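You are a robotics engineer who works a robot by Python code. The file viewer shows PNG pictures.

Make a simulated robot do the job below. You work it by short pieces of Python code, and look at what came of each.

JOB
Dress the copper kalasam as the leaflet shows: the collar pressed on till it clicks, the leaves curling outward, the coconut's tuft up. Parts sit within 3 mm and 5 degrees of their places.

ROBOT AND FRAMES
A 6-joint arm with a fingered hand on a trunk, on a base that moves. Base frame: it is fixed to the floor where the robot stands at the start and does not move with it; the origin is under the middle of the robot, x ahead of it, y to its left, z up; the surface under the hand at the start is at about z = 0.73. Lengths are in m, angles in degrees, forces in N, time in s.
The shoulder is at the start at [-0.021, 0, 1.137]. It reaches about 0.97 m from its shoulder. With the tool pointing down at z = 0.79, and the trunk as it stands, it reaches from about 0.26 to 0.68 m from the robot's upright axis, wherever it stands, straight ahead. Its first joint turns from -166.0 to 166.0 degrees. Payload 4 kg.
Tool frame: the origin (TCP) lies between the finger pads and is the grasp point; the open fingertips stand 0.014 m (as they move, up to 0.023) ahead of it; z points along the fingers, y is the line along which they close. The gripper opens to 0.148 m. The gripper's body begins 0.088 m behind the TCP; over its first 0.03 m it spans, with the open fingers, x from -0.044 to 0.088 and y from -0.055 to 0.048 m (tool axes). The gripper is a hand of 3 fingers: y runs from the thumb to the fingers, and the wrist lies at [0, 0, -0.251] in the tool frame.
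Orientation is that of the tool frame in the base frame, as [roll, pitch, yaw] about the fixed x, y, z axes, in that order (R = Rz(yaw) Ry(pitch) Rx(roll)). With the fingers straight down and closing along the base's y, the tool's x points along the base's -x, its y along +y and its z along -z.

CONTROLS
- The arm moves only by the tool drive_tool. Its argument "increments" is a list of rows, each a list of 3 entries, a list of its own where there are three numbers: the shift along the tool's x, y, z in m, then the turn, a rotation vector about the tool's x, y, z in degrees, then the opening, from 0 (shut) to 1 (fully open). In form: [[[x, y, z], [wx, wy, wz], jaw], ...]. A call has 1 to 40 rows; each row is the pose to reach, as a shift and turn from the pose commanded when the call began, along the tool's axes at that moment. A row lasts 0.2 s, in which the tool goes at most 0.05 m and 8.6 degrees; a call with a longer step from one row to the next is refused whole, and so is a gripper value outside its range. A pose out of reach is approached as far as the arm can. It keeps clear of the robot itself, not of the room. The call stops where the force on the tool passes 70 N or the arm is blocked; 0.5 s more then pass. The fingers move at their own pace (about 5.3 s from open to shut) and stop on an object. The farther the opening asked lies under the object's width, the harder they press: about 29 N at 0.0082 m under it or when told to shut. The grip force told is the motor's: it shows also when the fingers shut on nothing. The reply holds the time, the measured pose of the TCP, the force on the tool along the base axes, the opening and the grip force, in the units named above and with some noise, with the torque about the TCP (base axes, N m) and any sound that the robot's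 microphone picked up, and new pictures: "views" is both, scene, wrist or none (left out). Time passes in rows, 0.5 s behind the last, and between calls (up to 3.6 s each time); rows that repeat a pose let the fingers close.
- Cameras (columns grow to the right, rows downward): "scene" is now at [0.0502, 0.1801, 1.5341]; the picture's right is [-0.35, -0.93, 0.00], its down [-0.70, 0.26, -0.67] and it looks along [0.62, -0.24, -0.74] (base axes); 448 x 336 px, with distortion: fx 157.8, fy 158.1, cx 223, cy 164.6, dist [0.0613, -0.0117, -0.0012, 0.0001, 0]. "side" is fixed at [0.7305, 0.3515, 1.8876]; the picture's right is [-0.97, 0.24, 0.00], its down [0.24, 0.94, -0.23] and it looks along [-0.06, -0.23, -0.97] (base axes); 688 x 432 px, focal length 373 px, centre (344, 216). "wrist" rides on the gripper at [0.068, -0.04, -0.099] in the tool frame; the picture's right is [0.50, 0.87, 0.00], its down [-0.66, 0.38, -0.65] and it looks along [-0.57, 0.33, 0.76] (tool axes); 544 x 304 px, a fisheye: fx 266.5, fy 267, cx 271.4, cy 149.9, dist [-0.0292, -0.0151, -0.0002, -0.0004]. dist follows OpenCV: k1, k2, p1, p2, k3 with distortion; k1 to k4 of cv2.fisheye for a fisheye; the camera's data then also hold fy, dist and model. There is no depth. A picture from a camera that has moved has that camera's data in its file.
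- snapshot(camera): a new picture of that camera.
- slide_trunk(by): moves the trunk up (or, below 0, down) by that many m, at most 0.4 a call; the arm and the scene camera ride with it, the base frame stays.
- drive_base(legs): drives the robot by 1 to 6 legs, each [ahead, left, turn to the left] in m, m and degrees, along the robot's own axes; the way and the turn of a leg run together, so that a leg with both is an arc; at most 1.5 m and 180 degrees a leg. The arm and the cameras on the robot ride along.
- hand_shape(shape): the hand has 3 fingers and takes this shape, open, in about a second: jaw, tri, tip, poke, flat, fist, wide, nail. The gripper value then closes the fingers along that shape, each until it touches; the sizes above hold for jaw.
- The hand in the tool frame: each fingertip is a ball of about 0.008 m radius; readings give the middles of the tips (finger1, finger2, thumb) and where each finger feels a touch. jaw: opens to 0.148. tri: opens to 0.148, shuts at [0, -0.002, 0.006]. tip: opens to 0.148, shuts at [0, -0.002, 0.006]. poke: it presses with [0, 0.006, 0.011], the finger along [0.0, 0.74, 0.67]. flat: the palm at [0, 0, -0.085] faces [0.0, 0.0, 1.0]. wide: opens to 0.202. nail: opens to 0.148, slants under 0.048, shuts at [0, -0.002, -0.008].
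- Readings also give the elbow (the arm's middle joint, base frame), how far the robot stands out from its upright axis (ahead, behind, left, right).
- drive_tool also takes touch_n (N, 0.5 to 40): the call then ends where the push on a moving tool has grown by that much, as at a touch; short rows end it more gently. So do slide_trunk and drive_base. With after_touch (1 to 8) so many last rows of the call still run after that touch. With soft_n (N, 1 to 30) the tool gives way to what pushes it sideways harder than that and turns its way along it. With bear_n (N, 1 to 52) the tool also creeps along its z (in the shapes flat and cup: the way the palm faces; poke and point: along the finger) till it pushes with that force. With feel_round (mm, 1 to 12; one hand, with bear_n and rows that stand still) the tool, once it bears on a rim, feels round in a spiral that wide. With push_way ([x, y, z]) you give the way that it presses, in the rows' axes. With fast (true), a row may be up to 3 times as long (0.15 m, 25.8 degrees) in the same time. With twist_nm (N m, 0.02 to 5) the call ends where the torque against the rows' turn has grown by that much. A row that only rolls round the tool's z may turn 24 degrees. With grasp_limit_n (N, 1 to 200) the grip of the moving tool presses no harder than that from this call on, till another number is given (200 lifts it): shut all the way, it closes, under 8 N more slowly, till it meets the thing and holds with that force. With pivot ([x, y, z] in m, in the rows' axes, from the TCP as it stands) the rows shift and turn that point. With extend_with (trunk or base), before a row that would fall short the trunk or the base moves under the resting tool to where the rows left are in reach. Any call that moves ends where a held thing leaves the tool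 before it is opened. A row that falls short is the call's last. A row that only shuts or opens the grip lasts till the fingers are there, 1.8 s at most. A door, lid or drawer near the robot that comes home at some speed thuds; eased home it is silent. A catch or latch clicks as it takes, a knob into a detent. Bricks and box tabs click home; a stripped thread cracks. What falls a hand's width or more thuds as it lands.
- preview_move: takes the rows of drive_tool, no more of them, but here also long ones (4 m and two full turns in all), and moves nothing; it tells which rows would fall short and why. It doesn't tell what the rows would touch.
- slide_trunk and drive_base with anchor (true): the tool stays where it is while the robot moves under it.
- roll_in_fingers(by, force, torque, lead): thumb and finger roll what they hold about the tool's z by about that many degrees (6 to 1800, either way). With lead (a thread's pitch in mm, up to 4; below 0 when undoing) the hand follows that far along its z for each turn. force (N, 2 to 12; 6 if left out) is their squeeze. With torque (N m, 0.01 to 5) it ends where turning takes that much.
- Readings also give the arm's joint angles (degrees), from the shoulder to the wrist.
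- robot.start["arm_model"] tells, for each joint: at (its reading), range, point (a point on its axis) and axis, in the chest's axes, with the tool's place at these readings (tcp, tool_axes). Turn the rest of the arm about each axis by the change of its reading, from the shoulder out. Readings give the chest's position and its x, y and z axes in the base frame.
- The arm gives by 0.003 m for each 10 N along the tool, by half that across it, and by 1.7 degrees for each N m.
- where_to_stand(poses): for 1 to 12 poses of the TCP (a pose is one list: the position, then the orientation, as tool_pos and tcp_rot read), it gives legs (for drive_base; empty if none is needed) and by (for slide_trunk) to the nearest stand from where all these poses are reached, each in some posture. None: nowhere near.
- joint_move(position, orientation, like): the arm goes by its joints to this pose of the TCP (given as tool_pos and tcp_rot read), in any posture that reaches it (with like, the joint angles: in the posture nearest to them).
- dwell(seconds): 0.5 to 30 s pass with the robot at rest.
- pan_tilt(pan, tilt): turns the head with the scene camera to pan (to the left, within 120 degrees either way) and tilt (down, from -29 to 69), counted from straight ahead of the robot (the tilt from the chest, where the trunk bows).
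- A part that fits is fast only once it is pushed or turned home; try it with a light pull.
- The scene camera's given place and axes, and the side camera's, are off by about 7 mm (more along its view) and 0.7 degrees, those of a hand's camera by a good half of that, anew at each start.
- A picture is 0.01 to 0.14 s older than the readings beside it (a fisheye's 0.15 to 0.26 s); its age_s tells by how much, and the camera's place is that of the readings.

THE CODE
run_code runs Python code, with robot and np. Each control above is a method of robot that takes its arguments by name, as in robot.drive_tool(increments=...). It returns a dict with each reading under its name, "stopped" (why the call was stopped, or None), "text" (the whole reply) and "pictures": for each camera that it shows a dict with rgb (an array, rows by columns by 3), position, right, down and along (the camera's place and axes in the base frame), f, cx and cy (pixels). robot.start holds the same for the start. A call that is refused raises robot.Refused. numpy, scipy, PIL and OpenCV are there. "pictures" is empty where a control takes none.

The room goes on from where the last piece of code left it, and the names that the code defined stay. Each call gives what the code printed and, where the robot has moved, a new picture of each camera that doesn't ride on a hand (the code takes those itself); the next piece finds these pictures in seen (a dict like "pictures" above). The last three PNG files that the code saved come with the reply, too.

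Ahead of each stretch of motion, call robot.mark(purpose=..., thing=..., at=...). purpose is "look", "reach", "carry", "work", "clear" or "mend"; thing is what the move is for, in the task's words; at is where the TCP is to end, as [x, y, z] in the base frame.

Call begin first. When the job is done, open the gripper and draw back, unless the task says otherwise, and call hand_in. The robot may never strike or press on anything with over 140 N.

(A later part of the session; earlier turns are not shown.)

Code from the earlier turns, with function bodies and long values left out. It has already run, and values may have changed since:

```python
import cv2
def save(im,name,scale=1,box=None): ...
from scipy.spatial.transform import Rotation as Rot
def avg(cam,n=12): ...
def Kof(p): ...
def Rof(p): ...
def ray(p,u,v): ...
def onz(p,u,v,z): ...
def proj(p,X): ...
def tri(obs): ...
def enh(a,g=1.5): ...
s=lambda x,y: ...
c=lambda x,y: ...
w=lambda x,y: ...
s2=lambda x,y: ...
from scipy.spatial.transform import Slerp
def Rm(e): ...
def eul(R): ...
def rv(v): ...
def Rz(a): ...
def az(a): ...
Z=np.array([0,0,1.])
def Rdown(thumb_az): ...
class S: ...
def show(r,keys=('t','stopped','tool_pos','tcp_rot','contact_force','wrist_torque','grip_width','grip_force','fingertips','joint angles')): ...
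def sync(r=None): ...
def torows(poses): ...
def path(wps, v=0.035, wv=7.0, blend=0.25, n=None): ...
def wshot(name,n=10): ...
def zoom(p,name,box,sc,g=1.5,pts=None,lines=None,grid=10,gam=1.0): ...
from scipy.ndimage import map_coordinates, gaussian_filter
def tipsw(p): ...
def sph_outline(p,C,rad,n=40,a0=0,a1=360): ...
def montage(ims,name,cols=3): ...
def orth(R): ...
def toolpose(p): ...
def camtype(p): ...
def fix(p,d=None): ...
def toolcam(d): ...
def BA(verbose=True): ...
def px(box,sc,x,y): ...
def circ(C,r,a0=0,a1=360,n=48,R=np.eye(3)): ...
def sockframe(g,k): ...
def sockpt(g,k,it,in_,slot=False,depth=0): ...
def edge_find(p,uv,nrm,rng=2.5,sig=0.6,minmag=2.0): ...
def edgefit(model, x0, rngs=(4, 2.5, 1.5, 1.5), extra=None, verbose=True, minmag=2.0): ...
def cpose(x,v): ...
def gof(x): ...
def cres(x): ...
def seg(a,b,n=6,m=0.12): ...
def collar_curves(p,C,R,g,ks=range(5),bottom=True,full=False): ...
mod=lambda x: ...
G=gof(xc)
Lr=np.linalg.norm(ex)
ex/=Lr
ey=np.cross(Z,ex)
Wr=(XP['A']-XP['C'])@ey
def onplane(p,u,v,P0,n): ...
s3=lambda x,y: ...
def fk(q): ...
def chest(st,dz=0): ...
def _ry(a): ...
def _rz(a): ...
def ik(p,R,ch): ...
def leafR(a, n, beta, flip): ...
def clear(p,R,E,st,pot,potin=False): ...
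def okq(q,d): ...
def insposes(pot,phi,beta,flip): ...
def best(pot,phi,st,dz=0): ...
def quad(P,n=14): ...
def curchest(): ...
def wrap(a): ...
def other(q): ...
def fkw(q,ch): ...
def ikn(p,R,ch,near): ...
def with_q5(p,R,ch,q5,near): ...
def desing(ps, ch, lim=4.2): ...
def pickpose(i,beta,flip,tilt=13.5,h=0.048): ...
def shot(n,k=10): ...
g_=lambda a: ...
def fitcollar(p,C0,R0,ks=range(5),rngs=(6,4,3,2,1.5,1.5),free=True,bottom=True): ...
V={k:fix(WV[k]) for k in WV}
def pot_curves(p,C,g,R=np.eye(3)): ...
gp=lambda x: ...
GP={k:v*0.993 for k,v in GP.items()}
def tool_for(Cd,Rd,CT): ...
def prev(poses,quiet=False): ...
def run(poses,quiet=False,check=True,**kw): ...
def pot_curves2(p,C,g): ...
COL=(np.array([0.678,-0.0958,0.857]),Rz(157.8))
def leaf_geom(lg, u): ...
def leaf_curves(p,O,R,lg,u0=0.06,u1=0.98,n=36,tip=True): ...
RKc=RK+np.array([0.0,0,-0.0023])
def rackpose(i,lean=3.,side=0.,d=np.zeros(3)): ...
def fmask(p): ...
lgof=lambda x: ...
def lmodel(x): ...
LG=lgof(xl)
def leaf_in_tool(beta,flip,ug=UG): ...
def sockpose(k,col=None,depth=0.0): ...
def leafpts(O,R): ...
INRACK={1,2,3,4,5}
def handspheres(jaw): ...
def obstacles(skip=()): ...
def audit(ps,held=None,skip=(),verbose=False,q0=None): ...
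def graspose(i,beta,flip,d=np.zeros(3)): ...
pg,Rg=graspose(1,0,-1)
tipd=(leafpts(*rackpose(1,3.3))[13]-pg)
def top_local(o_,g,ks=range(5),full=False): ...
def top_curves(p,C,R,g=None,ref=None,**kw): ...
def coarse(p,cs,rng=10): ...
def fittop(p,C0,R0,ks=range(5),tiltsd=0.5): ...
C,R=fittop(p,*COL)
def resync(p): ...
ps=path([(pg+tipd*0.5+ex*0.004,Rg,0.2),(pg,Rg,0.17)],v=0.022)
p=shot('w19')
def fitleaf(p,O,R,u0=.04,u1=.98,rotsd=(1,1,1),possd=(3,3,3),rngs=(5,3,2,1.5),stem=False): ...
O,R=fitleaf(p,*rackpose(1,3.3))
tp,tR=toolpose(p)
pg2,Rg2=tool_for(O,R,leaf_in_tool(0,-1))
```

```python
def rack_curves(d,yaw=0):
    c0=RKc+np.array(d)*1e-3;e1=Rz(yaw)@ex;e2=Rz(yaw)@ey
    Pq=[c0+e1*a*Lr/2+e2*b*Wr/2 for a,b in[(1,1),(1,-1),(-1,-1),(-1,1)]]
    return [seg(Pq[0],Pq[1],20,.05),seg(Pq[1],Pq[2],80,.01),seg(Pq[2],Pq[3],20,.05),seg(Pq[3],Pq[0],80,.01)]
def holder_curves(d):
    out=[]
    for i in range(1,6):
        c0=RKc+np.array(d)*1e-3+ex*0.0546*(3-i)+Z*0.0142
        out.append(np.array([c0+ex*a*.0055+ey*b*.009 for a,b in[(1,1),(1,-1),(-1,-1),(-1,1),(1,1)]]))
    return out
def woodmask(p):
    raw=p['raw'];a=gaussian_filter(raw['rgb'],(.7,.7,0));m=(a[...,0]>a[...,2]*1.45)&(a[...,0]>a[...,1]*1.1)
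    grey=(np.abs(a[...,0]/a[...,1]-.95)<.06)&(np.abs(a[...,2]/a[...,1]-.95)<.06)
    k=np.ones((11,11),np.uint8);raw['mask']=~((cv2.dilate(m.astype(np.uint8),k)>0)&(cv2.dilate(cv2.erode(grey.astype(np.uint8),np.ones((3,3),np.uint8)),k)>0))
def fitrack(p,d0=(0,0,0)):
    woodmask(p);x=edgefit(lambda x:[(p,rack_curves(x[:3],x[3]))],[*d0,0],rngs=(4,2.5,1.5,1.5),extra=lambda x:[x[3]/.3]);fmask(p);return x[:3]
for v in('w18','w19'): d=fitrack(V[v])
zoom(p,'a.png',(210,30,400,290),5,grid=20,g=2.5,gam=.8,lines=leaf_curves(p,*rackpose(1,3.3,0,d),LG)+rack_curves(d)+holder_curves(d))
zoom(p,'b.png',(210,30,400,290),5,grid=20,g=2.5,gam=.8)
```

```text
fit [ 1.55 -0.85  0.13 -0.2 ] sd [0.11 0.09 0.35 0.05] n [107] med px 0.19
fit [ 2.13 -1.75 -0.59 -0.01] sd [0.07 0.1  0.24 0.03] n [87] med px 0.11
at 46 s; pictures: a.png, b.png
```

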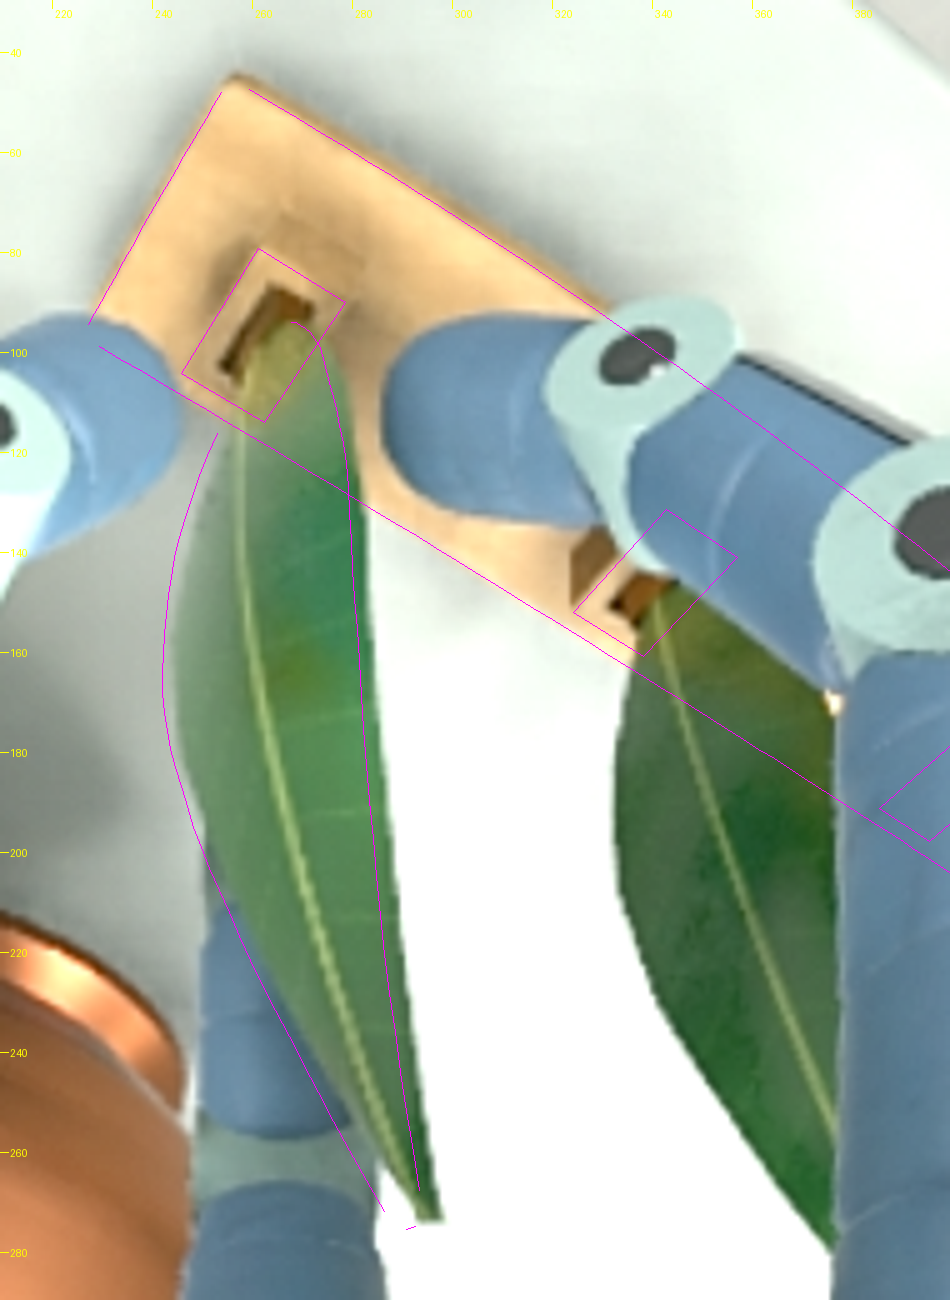

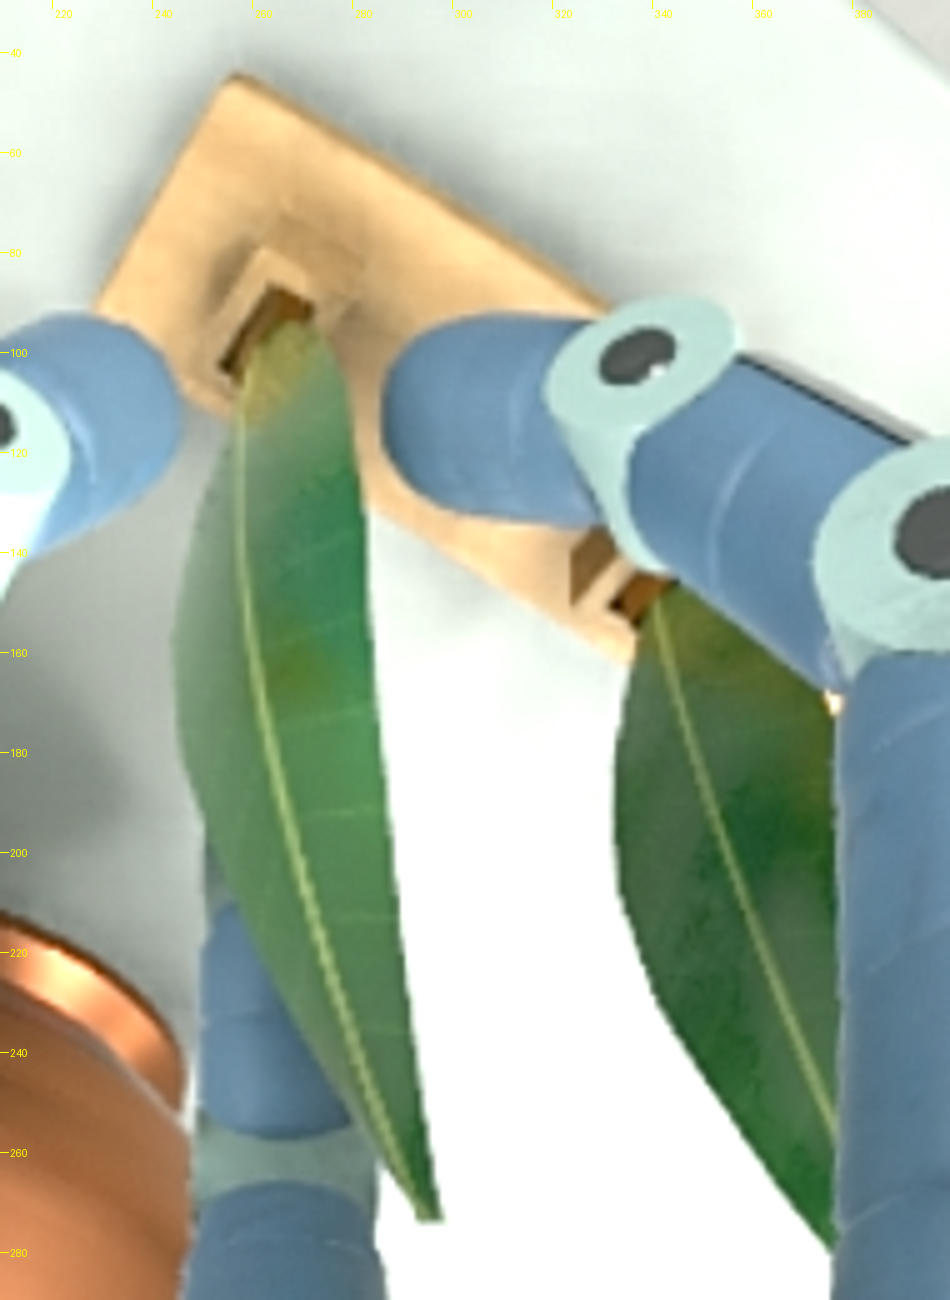

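```python
pg2,Rg2=graspose(1,0,-1,d+[-0.8,0,0]);dp=pg2-tp;print(dp*1e3)
r=run([(S.p+dp,S.R,0.15),(S.p+dp,S.R,0.0),(S.p+dp,S.R,0.0)])
p=shot('w20');d20=fitrack(p,d)
zoom(p,'a.png',(190,30,380,290),5,grid=20,g=2.5,gam=.8,lines=leaf_curves(p,*rackpose(1,3.3,0,d20),LG)+holder_curves(d20))
```

```text
[ 1.6406 -1.1226 -2.3943]
t: 47.8
tool_pos: [0.6801, -0.2821, 0.782]
tcp_rot: [-168.9, -0.5, -95.4]
contact_force: [-1.1, -0.3, -0.1]
mean force: [-0.23, -0.01, 0.02]
wrist_torque: [0.01, 0.02, -0.01]
grip_width: 0.0013
grip_force: 28.9
shape: jaw
fingertips: [[0.0049, 0.0034, 0.0045], [-0.0049, 0.004, 0.0052], [-0.0005, -0.0075, 0.0051]]
touch: [-, -, [0.0001, -0.0028, 0.0051]]
joint angles: [29.7, 46.4, 0.0, 106.3, 34.6, 13.3, 122.7]
elbow: [0.5009, -0.1791, 1.3335]
joints allow a turn about the tool's z of: [50.0, -290.0]
trunk travel left (down, up): [-0.285, 0.032]
robot x, y, heading: [0.2391, -0.0289, -0.1]
stands out: [0.489, 0.269, 0.355, 0.344]
chest position: [0.1872, -0.031, 1.1417]
chest axes: [[0.9928, -0.0042, -0.12], [0.0042, 1.0, 0.0], [0.12, -0.0005, 0.9928]]
head pan, tilt: [-20.8, 48.1]
meas-cmd mm [-1.1 -1.5  0.9] rot [-0.49  0.16  0.12]
w20 tool [ 0.6807 -0.2825  0.7816] [-168.9361   -0.3908  -95.4563] -cmd [-0.5 -1.9  0.5] [-0.37  0.19  0.06]
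fit [ 1.81 -3.03 -0.41 -0.01] sd [0.08 0.09 0.25 0.03] n [102] med px 0.13
at 48 s; pictures: scene, side, a.png
```

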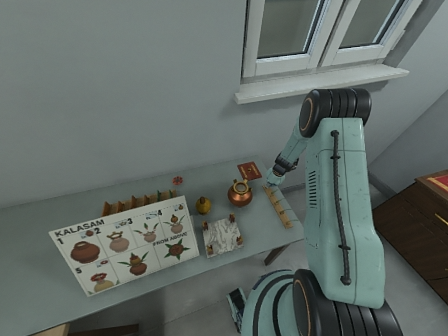

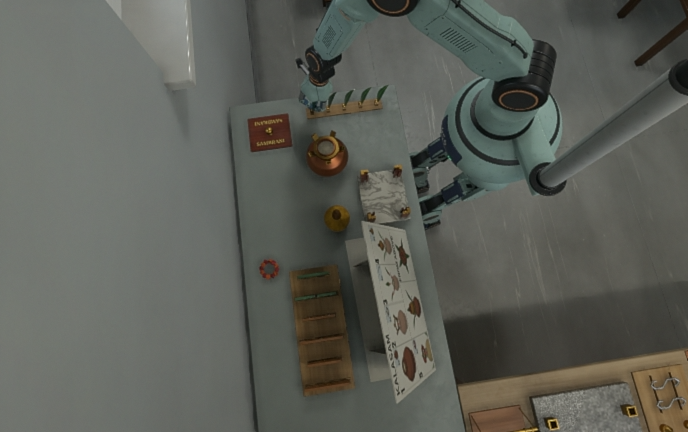

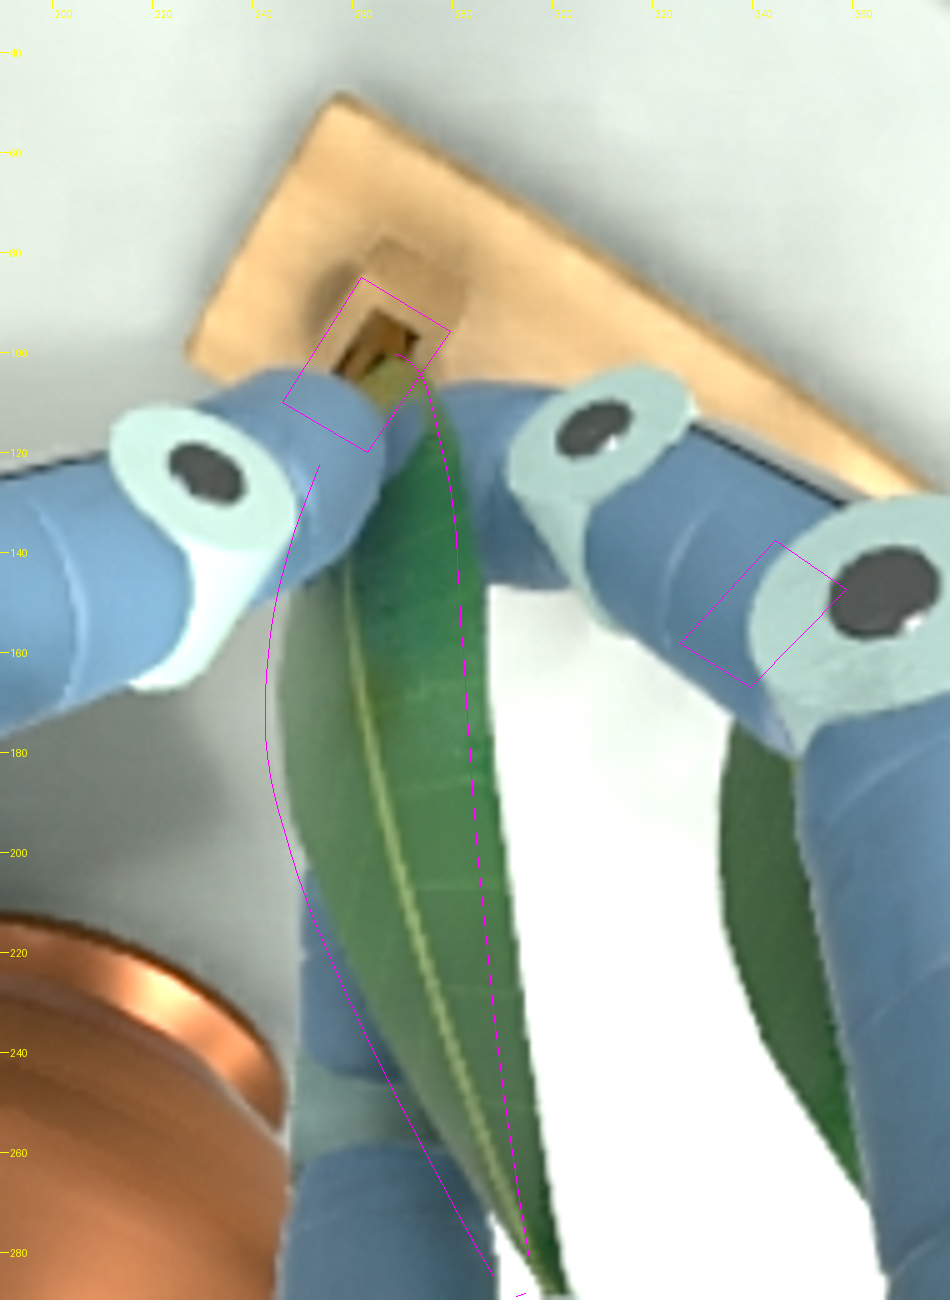

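```python
ptg,Rtg=tool_for(*sockpose(2,depth=0.015),leaf_in_tool(0,-1))
robot.mark(purpose='carry',thing='leaf',at=list(map(float,ptg)))
up=rackpose(1,2.0)[1][:,2]
r=run([(S.p+up*h,S.R,0.0) for h in(.003,.008,.014,.022,.034,.045)])
p=shot('w21')
zoom(p,'a.png',(190,30,380,300),5,grid=20,g=2.5,gam=.8)
zoom(p,'b.png',(240,70,300,130),16,grid=5,g=2.5,gam=.8)
```

```text
t: 49.6
tool_pos: [0.6771, -0.2809, 0.8279]
tcp_rot: [-168.8, -0.5, -95.4]
contact_force: [0.3, -0.2, -0.3]
wrist_torque: [-0.02, 0.01, -0.03]
grip_width: 0.0013
grip_force: 29.3
shape: jaw
fingertips: [[0.0049, 0.0034, 0.0045], [-0.0049, 0.004, 0.0052], [-0.0005, -0.0075, 0.0051]]
touch: [-, -, [0.0002, -0.0029, 0.0051]]
joint angles: [30.1, 40.2, 0.0, 108.6, 27.6, 16.6, 129.7]
elbow: [0.4789, -0.1684, 1.3642]
joints allow a turn about the tool's z of: [40.0, -300.0]
trunk travel left (down, up): [-0.285, 0.032]
robot x, y, heading: [0.2391, -0.0289, -0.1]
stands out: [0.487, 0.269, 0.355, 0.343]
chest position: [0.1873, -0.031, 1.1417]
chest axes: [[0.9928, -0.0042, -0.12], [0.0042, 1.0, 0.0001], [0.12, -0.0006, 0.9928]]
head pan, tilt: [-20.8, 48.1]
meas-cmd mm [-2.5 -0.4  1.8] rot [-0.5   0.06  0.12]
w21 tool [ 0.6783 -0.2824  0.8271] [-168.8975   -0.4539  -95.4083] -cmd [-1.4 -1.9  1.1] [-0.44  0.16  0.11]
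at 50 s; pictures: scene, side, a.png, b.png
```

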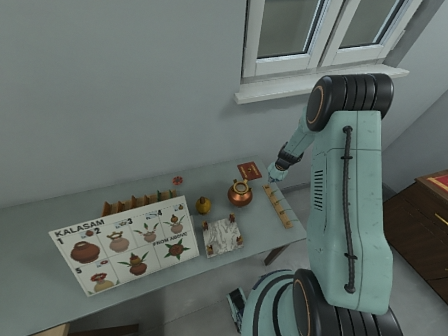

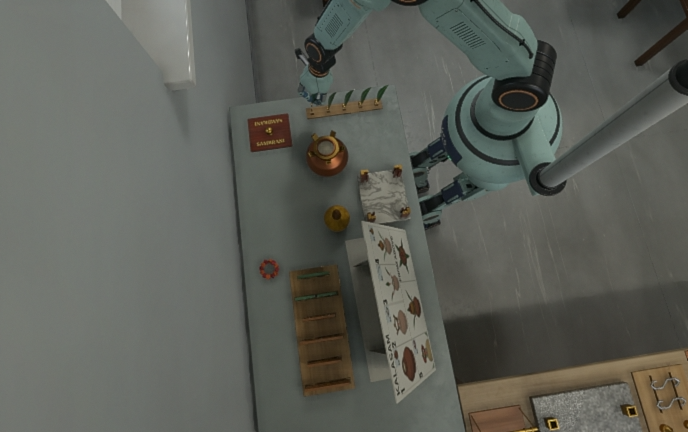

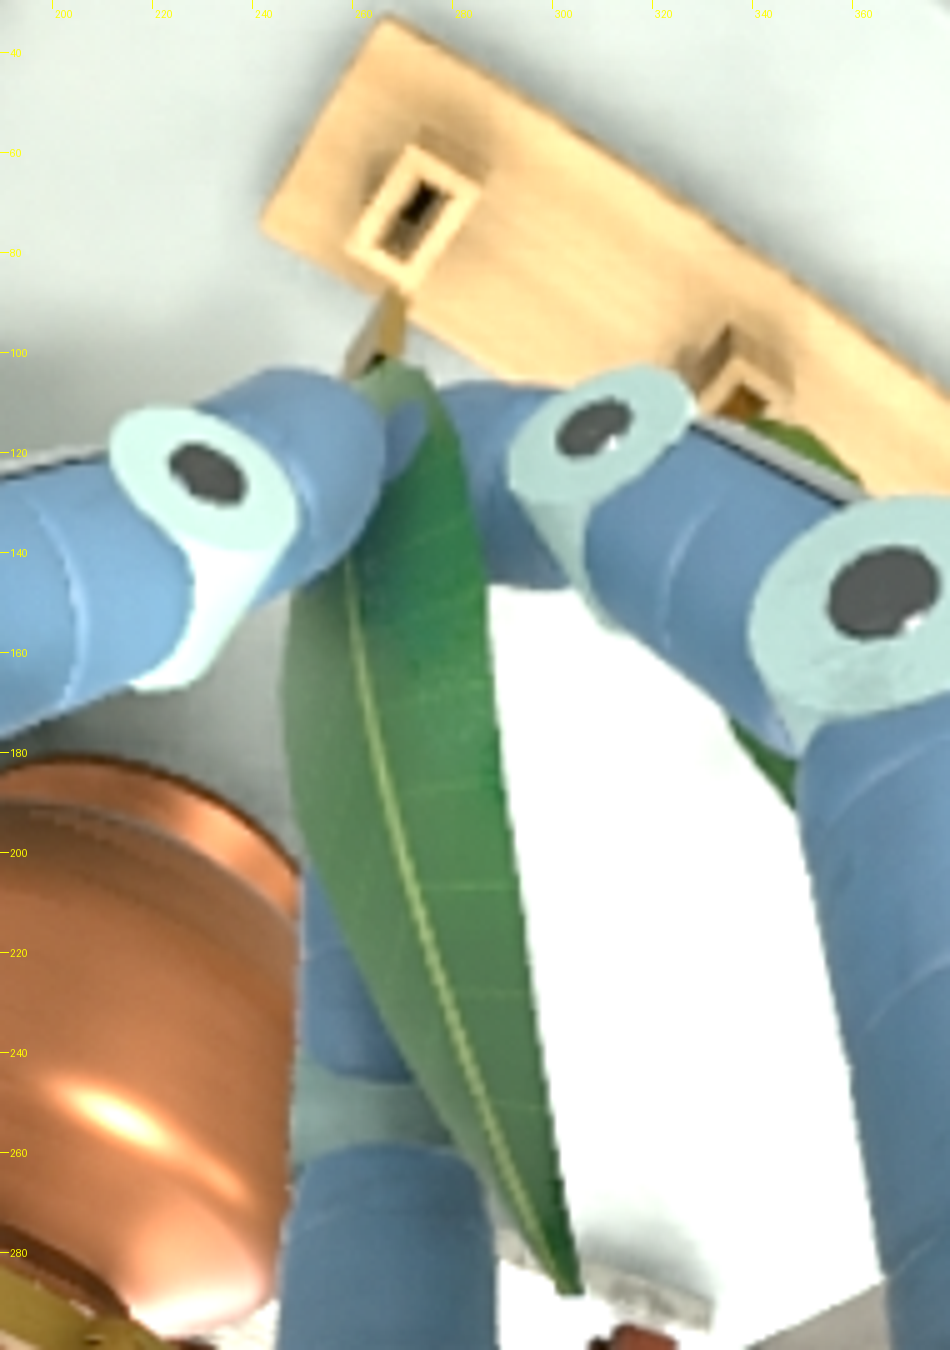

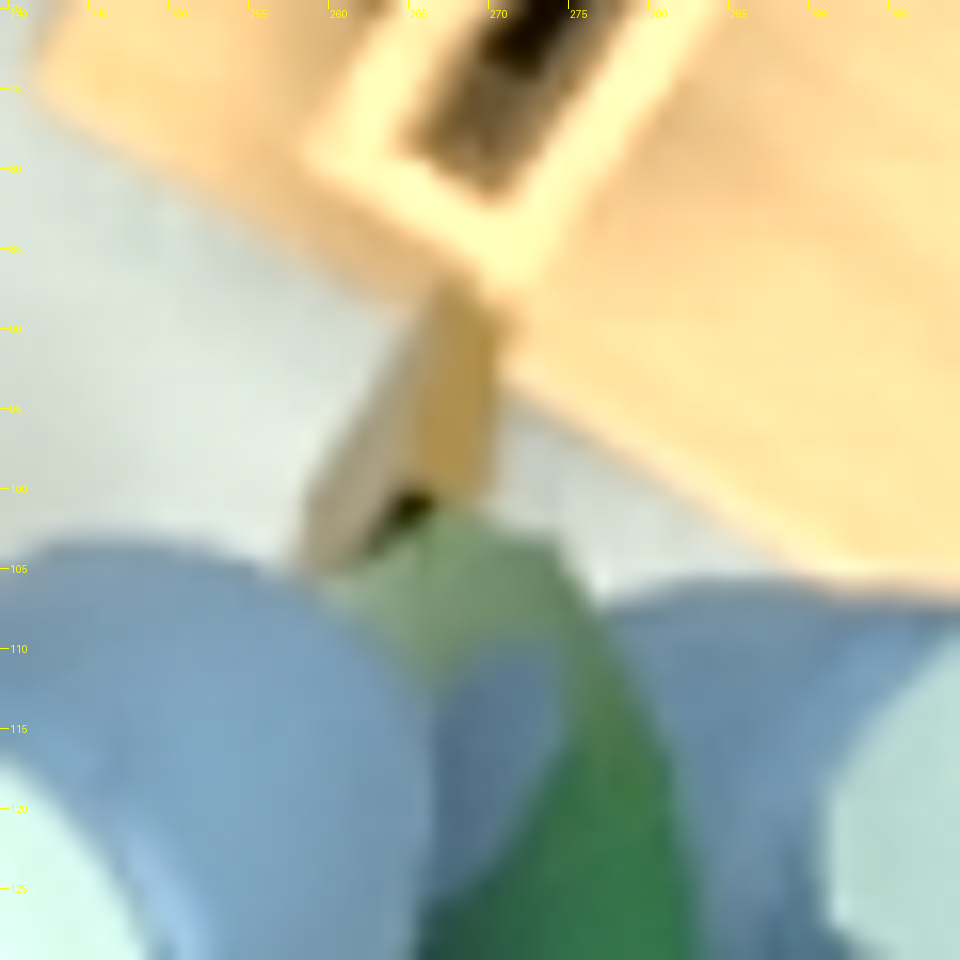

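```python
def intool(p):
    tp,tR=toolpose(p);q=dict(p);q['position']=tR.T@(p['position']-tp)
    for k in('right','down','along'): q[k]=tR.T@p[k]
    return q
pT=intool(V['w21']);tp20,tR20=toolpose(V['w20'])
O20,R20=rackpose(1,3.3,0,d20);Ot,Rt_=tR20.T@(O20-tp20),tR20.T@R20;print('expected',Ot*1e3,leaf_in_tool(0,-1)[0]*1e3)
for uv in[(267.3,86.3),(271,88.5),(258.6,100.5)]: X=onplane(pT,*uv,Ot,Rt_[:,2]);print(X*1e3,Rt_.T@(X-Ot)*1e3)
d21=fitrack(V['w21'],d20)
c0=RKc+d21*1e-3+ex*0.1092
rect=lambda c0,a,b:np.array([c0+ex*i*a+ey*j*b for i,j in[(1,1),(1,-1),(-1,-1),(-1,1),(1,1)]])
ST=dict(w=4.6,t=1.25,L=16.)
def stem_local(o_,st=None):
    st=st or ST;P_=lambda i,j,z:np.array([i*st['w'],j*st['t'],z])*1e-3;si=np.sign(o_[0]);sj=np.sign(o_[1])
    return [seg(P_(si,sj,0),P_(-si,sj,0),14,.1),seg(P_(si,sj,0),P_(si,-sj,0),4,.3),seg(P_(si,-sj,0),P_(si,-sj,14),12,.1),seg(P_(-si,sj,0),P_(-si,sj,5),5,.2),seg(P_(si,sj,3),P_(si,sj,14),8,.1)]
def stem_curves(p,O,R,ref=None,st=None):
    O0,R0=ref or (O,R);return [O+c_@R.T for c_ in stem_local(R0.T@(p['position']-O0),st)]
def stem_box(O,R):
    P_=lambda i,j,z:O+R@np.array([i*ST['w'],j*ST['t'],z])*1e-3;cn=[(1,1),(1,-1),(-1,-1),(-1,1),(1,1)]
    return [np.array([P_(i,j,z) for i,j in cn]) for z in(0,ST['L'])]+[np.array([P_(i,j,0),P_(i,j,ST['L'])]) for i,j in cn[:4]]
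montage([zoom(V['w21'],None,(250,50,295,95),18,grid=5,g=2,gam=.7,lines=[rect(c0,.0025,.006),rect(c0+Z*.0142,.0025,.006),rect(c0+Z*.0142,.0055,.009)]),
zoom(pT,None,(245,75,290,120),18,grid=5,g=2,gam=.8,lines=stem_box(Ot,Rt_))],'a.png',2)
```

```text
expected [-0.3595  0.294  43.2945] [ 0.      1.3832 44.5987]
[ 3.5175 -1.2469 43.5309] [-3.8747 -1.5644 -0.    ]
[ 3.4795  1.2552 43.1895] [-3.8405  0.9609  0.    ]
[-7.3879 -1.0325 43.4275] [ 7.0306 -1.3218  0.    ]
fit [ 2.14 -3.7   0.18  0.06] sd [0.08 0.09 0.29 0.04] n [120] med px 0.16
at 50 s; pictures: a.png
```

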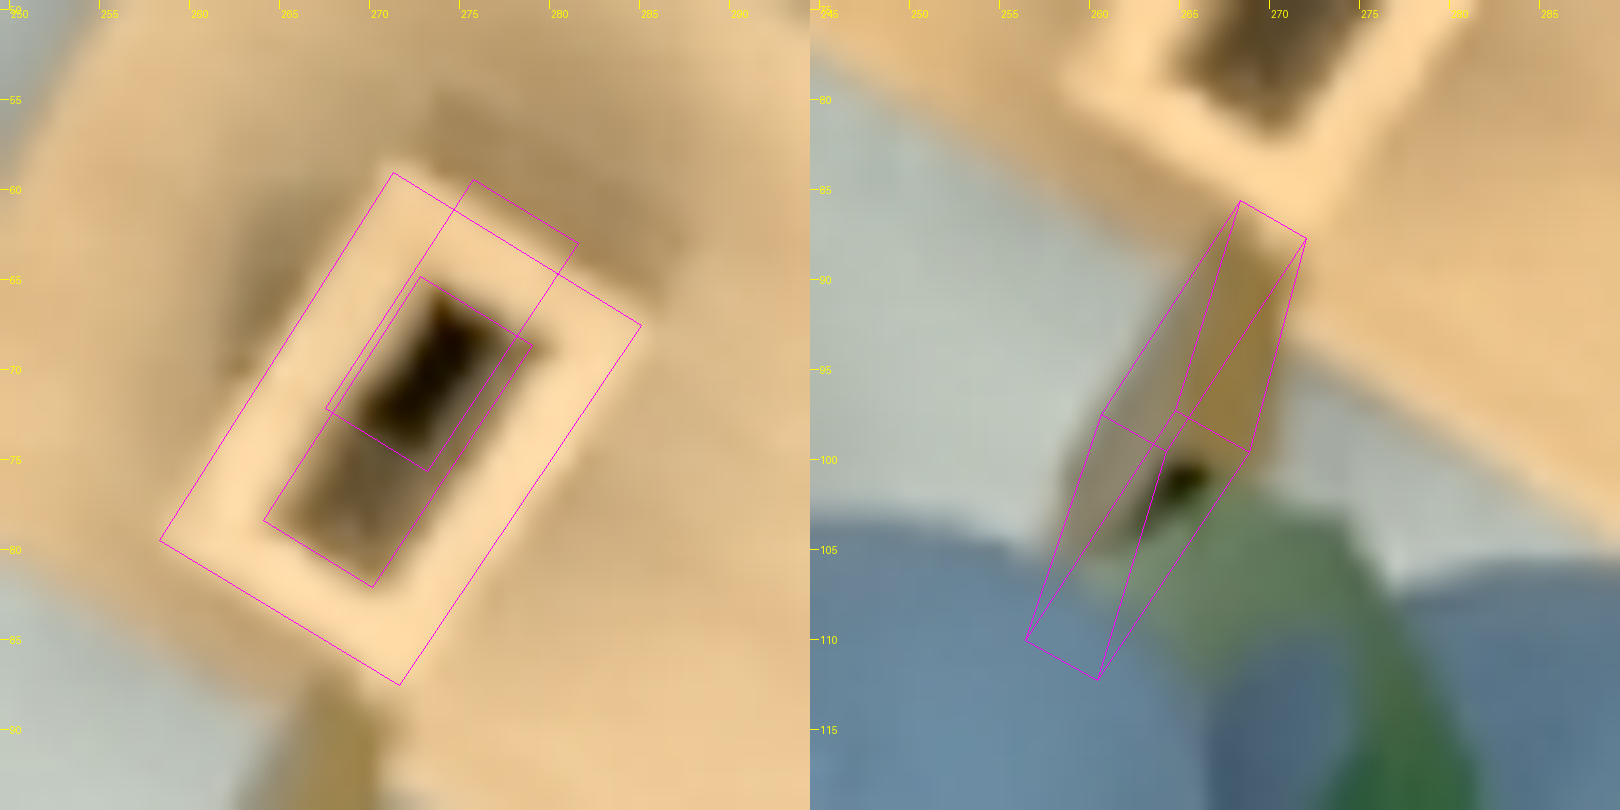

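```python
def leaf_curves(p,O,R,lg,u0=0.06,u1=0.98,n=36,tip=True):
    u=np.linspace(u0,u1,n);c_,nn,w_=leaf_geom(lg,u);o_=R.T@(p['position']-O)*1e3;d=o_-c_;tg=np.cross([1,0,0],nn);v=np.cross(tg,d)
    cam=lg.get('cam',0);th=lg['th'];tm=lg.get('tm',th)
    cand=np.stack([c_+np.outer(w_*s_,[1,0,0])+nn*(cam*w_+k*th)[:,None] for s_ in(1,-1) for k in(1,-1)]+[c_-nn*tm,c_+nn*tm],1)
    e=(cand*v[:,None]).sum(2);ar=np.arange(n);cs=[cand[ar,e.argmax(1)],cand[ar,e.argmin(1)]]
    if tip:
        e,ne,_=leaf_geom(lg,np.array([1.]));tg=np.cross([1,0,0],ne[0]);v=np.cross(tg,o_-e[0]);v/=np.linalg.norm(v);cs.append(e+np.outer(np.linspace(-.3,.3,4),v))
    return [O+c__*1e-3@R.T for c__ in cs]
for v in('w18','w19','w21'): V[v]['raw'].pop('mask',None)
use={'w0':[(1,.1,.98,0)],'w1':[(i,.06,.98,1) for i in range(1,6)],'w2':[(4,.06,.7,0),(3,.06,.98,1),(1,.06,.85,0)],'w7':[(5,.06,.98,1),(1,.06,.98,1),(2,.06,.7,0)],'w10':[(1,.06,.5,0),(2,.06,.5,0),(4,.06,.6,0),(5,.06,.5,0)],'w18':[(1,.1,.98,1),(1,.11,.97,1)],'w19':[(1,.06,.98,1),(1,.07,.97,1),(1,.08,.96,1)]}
lgof=lambda x:dict(Ls=18.,L=x[0],t1=x[1],t2=x[2],th=x[3],w=x[4:12],cam=x[12]/100,tm=x[13])
nv=len(use)
def handpose(x): return Ot+x[-6:-3]*1e-3,Rt_@rv(x[-3:])
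def lmodel(x):
    lg=lgof(x);out=[]
    for j,(v,L) in enumerate(use.items()):
        cs=[];d=x[22+3*j:25+3*j]
        for i,a,b,t in L: cs+=leaf_curves(V[v],*rackpose(i,x[14],x[17+i-1],d),lg,a,b,24,t)
        d=d*1e-3
        if v in('w1','w2'): cs+=[seg(RKc+d+ey*Wr/2+ex*a,RKc+d+ey*Wr/2+ex*b,12) for a,b in[(-Lr/2,0),(0.06,Lr/2)]]+[seg(RKc+d+ey*Wr/2+ex*a,RKc+d-ey*Wr/2+ex*a,12) for a in(-Lr/2,Lr/2)]
        out.append((V[v],cs))
    out.append((pT,leaf_curves(pT,*handpose(x),lg,.3,.98,50)+stem_curves(pT,*handpose(x),ref=(Ot,Rt_),st=dict(w=x[15],t=x[16]))))
    return out
D0={'w7':[0,-1.6,-1.6],'w10':[-.7,1.7,-1.6],'w18':[1.55,-1.2,.13],'w19':[2.13,-1.75,-.59]}
x0=np.r_[94.5,28,0,.3,LG['w'],5,1,6.5,5,1.45,[0]*5,np.concatenate([D0.get(v,[0,0,0]) for v in use]),[-1.5,-.3,0,-3.5,0,0]]
sdv=np.concatenate([[.25 if v in('w18','w19') else 1.]*3 for v in use])
xl=edgefit(lmodel,x0,rngs=(3,2.5,2,1.5,1.5),extra=lambda x:np.r_[x[2]/3,(x[3]-.3)/.2,x[17:22]/1,(x[22:-6]-x0[22:-6])/sdv,(x[4:12]-x0[4:12])/2,x[-4]/.5,(x[15]-5)/.2]);LG=lgof(xl);print(LG,'lean',xl[14])
M=lmodel(xl);ST.update(w=xl[15],t=xl[16]);HL=handpose(xl);print('in hand',HL[0]*1e3,HL[1])
montage([zoom(M[-2][0],None,(225,70,325,290),4,g=2.5,gam=.8,lines=M[-2][1]),zoom(pT,None,(225,70,325,295),4,g=2.5,gam=.8,lines=M[-1][1])],'a.png',2)
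zoom(pT,'b.png',(245,75,290,120),18,grid=5,g=2,gam=.8,lines=stem_box(*HL))
zoom(M[2][0],'c.png',(95,140,355,304),5,lines=M[2][1])
```

```text
code13:40: RuntimeWarning: invalid value encountered in sqrt
  sd_=np.sqrt(np.diag(np.linalg.pinv(o.jac.T@o.jac)))
fit [94.15 28.53 -2.49  0.01  4.14  9.95 14.95 16.2  13.58  9.86  5.49  0.85
 -3.05 -0.    5.64  5.    1.38 -0.24  0.28  0.62 -0.3   0.01  0.08 -0.79
  0.31 -0.21 -0.16  0.56 -0.14 -0.67  0.08  0.57 -1.36 -1.23 -0.24  1.74
 -1.58  1.41 -1.39  0.09  1.56 -1.75 -0.65 -1.07 -0.23 -0.42 -4.21 -0.42
 -0.2 ] sd [0.23 3.95 2.43 0.04 0.75 0.15 0.12 0.1  0.08 0.08 0.06 0.11 3.01  nan
 1.12 0.15 0.09 0.11 0.26 0.25 0.24 0.17 0.7  0.39 0.85 0.14 0.15 0.24
 0.13 0.16 0.16 0.17 0.26 0.28 0.15 0.14 0.34 0.14 0.2  0.24 0.14 0.16
 0.2  0.28 0.14 0.4  0.98 0.46 0.4 ] n [47, 291, 179, 132, 184, 88, 139, 129] med px 0.19
{'Ls': 18.0, 'L': np.float64(94.1480076086019), 't1': np.float64(28.529648362820957), 't2': np.float64(-2.493114340997918), 'th': np.float64(0.008950644444502614), 'w': array([ 4.1416,  9.9546, 14.9475, 16.2003, 13.5847,  9.8576,  5.4856,
        0.8516]), 'cam': np.float64(-0.03053948206122448), 'tm': np.float64(-9.247674805741666e-10)} lean 5.635422477171754
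in hand [-1.4267  0.0677 42.8768] [[-0.9999 -0.0057  0.0137]
 [-0.0066  0.9981 -0.0619]
 [-0.0134 -0.062  -0.998 ]]
at 50 s; pictures: a.png, b.png, c.png
```

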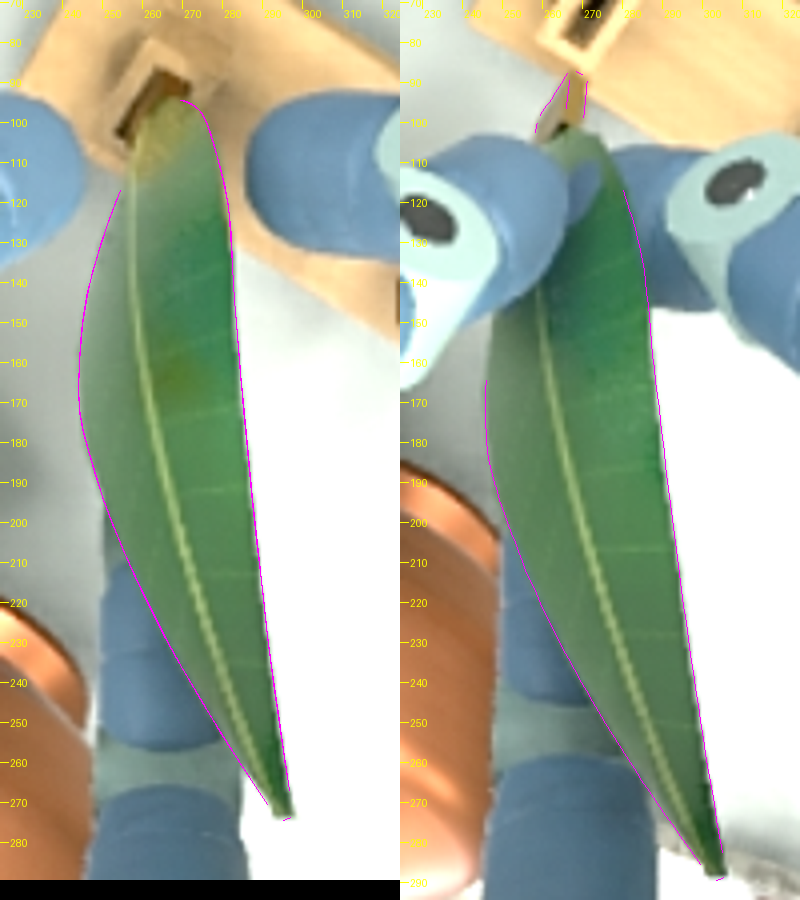

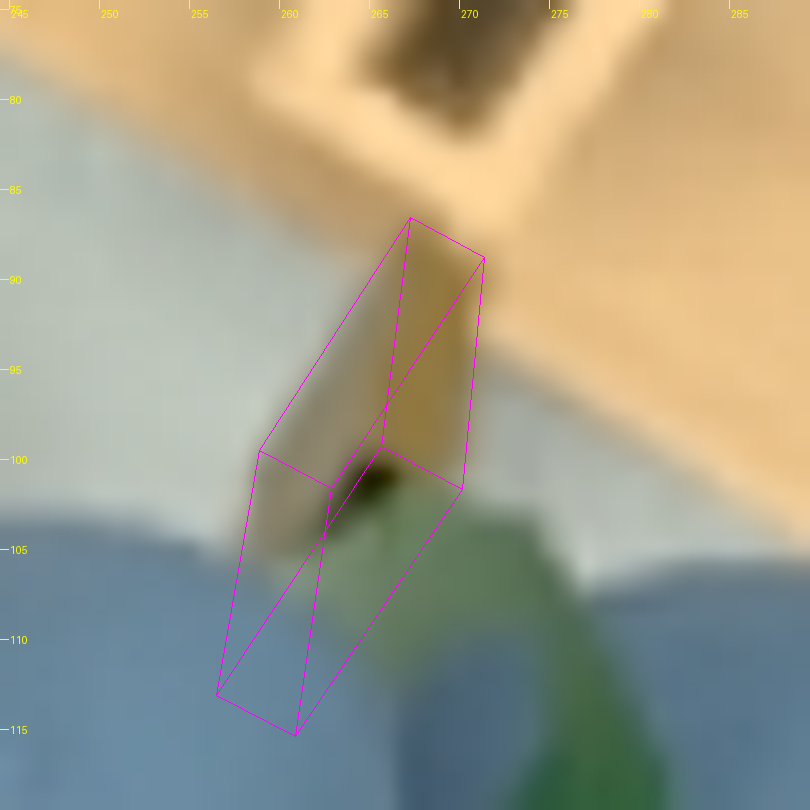

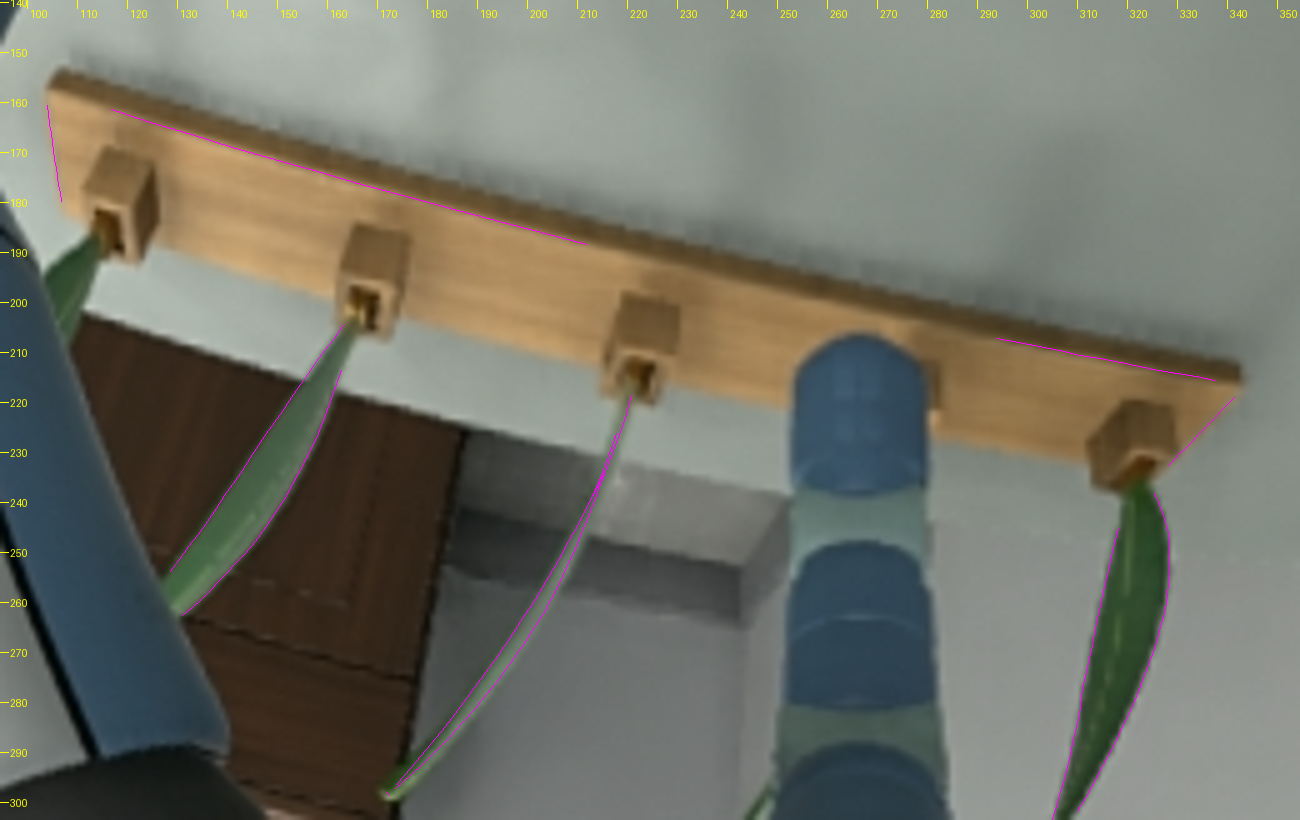

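```python
LEAN=5.7
init={}
for v,(C0,R0) in {'w2':([.5442,-.1236,.7424],Rz(166.1)),'w7':([.5375,-.1228,.7424],Rz(166.1)),'w10':([.5357,-.1201,.7408],Rz(166.1)),'w11':([.5361,-.1227,.7416],Rz(166.1)),'w1':([.6001,-.128,.7424],Rz(164.3))}.items():
    V[v]['raw'].pop('mask',None);init[v]=(np.array(C0),R0)
def loose_local(o_,g):
    ca=np.degrees(np.arctan2(o_[1],o_[0]));return [circ([0,0,0],g['Ro']*1e-3,n=80),circ([0,0,0],g['Ri']*1e-3,n=70)]+top_local(o_,g)[3:]
names=['rm','zm','al','wt','wn','Ri']
def gm(x):
    g=dict(G,**dict(zip(names,x[:6])));out=[]
    for j,(v,(C0,R0)) in enumerate(init.items()):
        y=x[6+4*j:10+4*j];out.append((V[v],[C0+y[:3]*1e-3+c_@(Rz(y[3])@R0).T for c_ in loose_local(R0.T@(V[v]['position']-C0),g)]))
    return out
x=edgefit(gm,np.r_[[G[k] for k in names],np.zeros(20)],rngs=(2,1.5,1.5))
print(dict(zip(names,x[:6].round(2))),{k:round(G[k],2) for k in names})
G.update(zip(names,x[:6]))
INRACK.discard(1);COL=(np.array([0.6775,-0.0958,0.8575]),Rz(157.85))
resync(V['w21'])
pp,Rp=tool_for(*sockpose(2,depth=-0.012),HL);aS=sockpose(2)[1][:,2]
ps=path([(S.p+[0.02,0.02,0.07],Slerp([0,1],Rot.from_matrix([S.R,Rp]))(.25).as_matrix(),0),(pp+aS*0.025,Rp,0),(pp,Rp,0)],wv=8)
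audit(ps,held=HL,verbose=True);prev(ps)
```

```text
fit [51.74  7.61 38.47  7.7   4.29 29.15 -0.05 -0.03 -0.14  0.05 -0.61 -0.51
 -1.05 -0.01  0.   -0.02  0.06  0.02 -0.02 -0.02  0.05 -0.02 -0.17  0.08
  0.47  0.01] sd [0.05 0.05 0.35 0.03 0.04 0.02 0.04 0.06 0.13 0.05 0.12 0.11 0.21 0.08
 0.03 0.06 0.1  0.05 0.03 0.05 0.07 0.04 0.08 0.08 0.29 0.06] n [273, 254, 294, 293, 280] med px 0.12
{'rm': np.float64(51.74), 'zm': np.float64(7.61), 'al': np.float64(38.47), 'wt': np.float64(7.7), 'wn': np.float64(4.29), 'Ri': np.float64(29.15)} {'rm': np.float64(51.72), 'zm': np.float64(7.71), 'al': np.float64(37.4), 'wt': np.float64(7.68), 'wn': np.float64(4.3), 'Ri': np.float64(29.14)}
0 [ 0.681 -0.28   0.835] [ 31.  40.   0. 108.  31.  19. 123.] 0.486
1 [ 0.685 -0.275  0.852] [ 32.  38.   0. 107.  35.  24. 112.] 0.49
2 [ 0.69  -0.271  0.868] [ 33.  37.   0. 106.  37.  29. 103.] 0.497
3 [ 0.695 -0.266  0.884] [ 34.  37.   0. 104.  37.  34.  96.] 0.505
4 [ 0.699 -0.261  0.897] [ 34.  37.   0. 101.  37.  40.  90.] 0.516
5 [ 0.702 -0.255  0.9  ] [35. 38.  0. 99. 38. 44. 83.] 0.526
6 [ 0.704 -0.249  0.902] [35. 39.  0. 96. 38. 49. 77.] 0.537
7 [ 0.707 -0.243  0.904] [35. 41.  0. 94. 37. 53. 71.] 0.549
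8 [ 0.71  -0.236  0.907] [34. 42.  0. 90. 36. 58. 66.] 0.561
9 [ 0.712 -0.23   0.909] [34. 44.  0. 87. 35. 62. 61.] 0.575
10 [ 0.715 -0.224  0.911] [33. 46.  0. 84. 34. 67. 56.] 0.588
11 [ 0.718 -0.218  0.913] [33. 48.  0. 80. 33. 72. 51.] 0.601
12 [ 0.72  -0.212  0.916] [32. 50.  0. 76. 31. 76. 47.] 0.615
13 [ 0.723 -0.206  0.918] [31. 52.  0. 72. 30. 80. 42.] 0.628
14 [ 0.726 -0.199  0.92 ] [30. 54.  0. 68. 28. 85. 38.] 0.641
15 [ 0.728 -0.193  0.922] [28. 56.  0. 63. 27. 89. 33.] 0.653
16 [ 0.731 -0.187  0.925] [27. 58.  0. 59. 25. 93. 28.] 0.664
17 [ 0.729 -0.177  0.917] [26. 59.  0. 59. 24. 94. 25.] 0.665
18 [ 0.725 -0.17   0.906] [25. 58.  0. 61. 24. 92. 24.] 0.659
rows 19 max step [ 1.  2.  0.  4.  4.  6. 11.] min [25. 37.  0. 59. 24. 17. 24.] max [ 35.  59.   0. 109.  38.  94. 130.] end [25. 58.  0. 61. 24. 92. 24.]
close: [('held', 'pot', 7, 18), ('hand', 'pot', 38, 18)]
every row is in reach
at 50 s; pictures: scene, side
```

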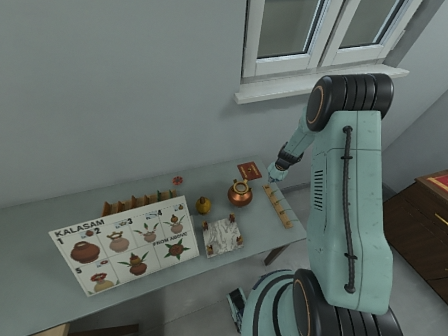

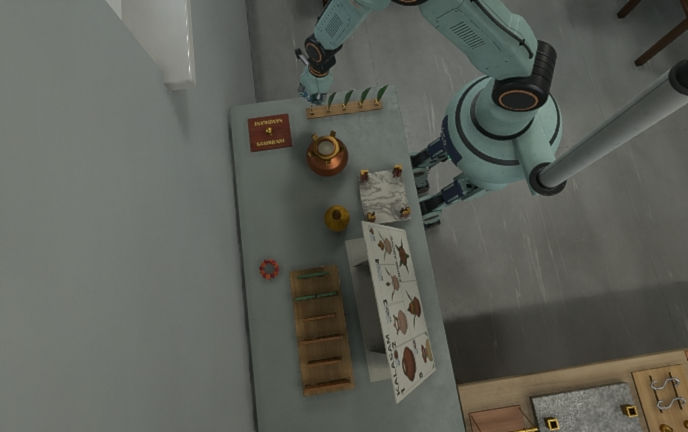

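```python
run(ps)
p=shot('w22');tp,tR=toolpose(p)
zoom(p,'a.png',(120,0,400,200),5,grid=20,g=2,gam=.8,lines=top_curves(p,*COL,full=True)+stem_box(tp+tR@HL[0],tR@HL[1])+leaf_curves(p,tp+tR@HL[0],tR@HL[1],LG))
```

```text
t: 53.7
tool_pos: [0.7242, -0.1699, 0.9053]
tcp_rot: [-137.9, -1.2, 31.5]
contact_force: [0.3, 0.0, -0.6]
wrist_torque: [-0.06, -0.02, 0.0]
grip_width: 0.0012
grip_force: 29.4
shape: jaw
fingertips: [[0.0049, 0.0034, 0.0045], [-0.0049, 0.004, 0.0052], [-0.0005, -0.0075, 0.0051]]
touch: [-, -, [0.0, -0.0028, 0.0049]]
joint angles: [25.4, 58.4, 0.0, 61.3, 24.5, 91.5, 23.9]
elbow: [0.541, -0.1765, 1.2625]
joints allow a turn about the tool's z of: [140.0, -190.0]
trunk travel left (down, up): [-0.285, 0.032]
robot x, y, heading: [0.239, -0.0289, -0.1]
stands out: [0.637, 0.27, 0.355, 0.347]
chest position: [0.1872, -0.031, 1.1417]
chest axes: [[0.9928, -0.0042, -0.1199], [0.0042, 1.0, 0.0], [0.1199, -0.0005, 0.9928]]
head pan, tilt: [-20.8, 48.1]
meas-cmd mm [-0.4  0.1 -1.1] rot [ 0.26 -0.28 -0.12]
w22 tool [ 0.7256 -0.1693  0.9068] [-137.7488   -0.9567   31.5294] -cmd [1.  0.7 0.4] [ 0.26  0.   -0.08]
at 54 s; pictures: scene, side, a.png
```

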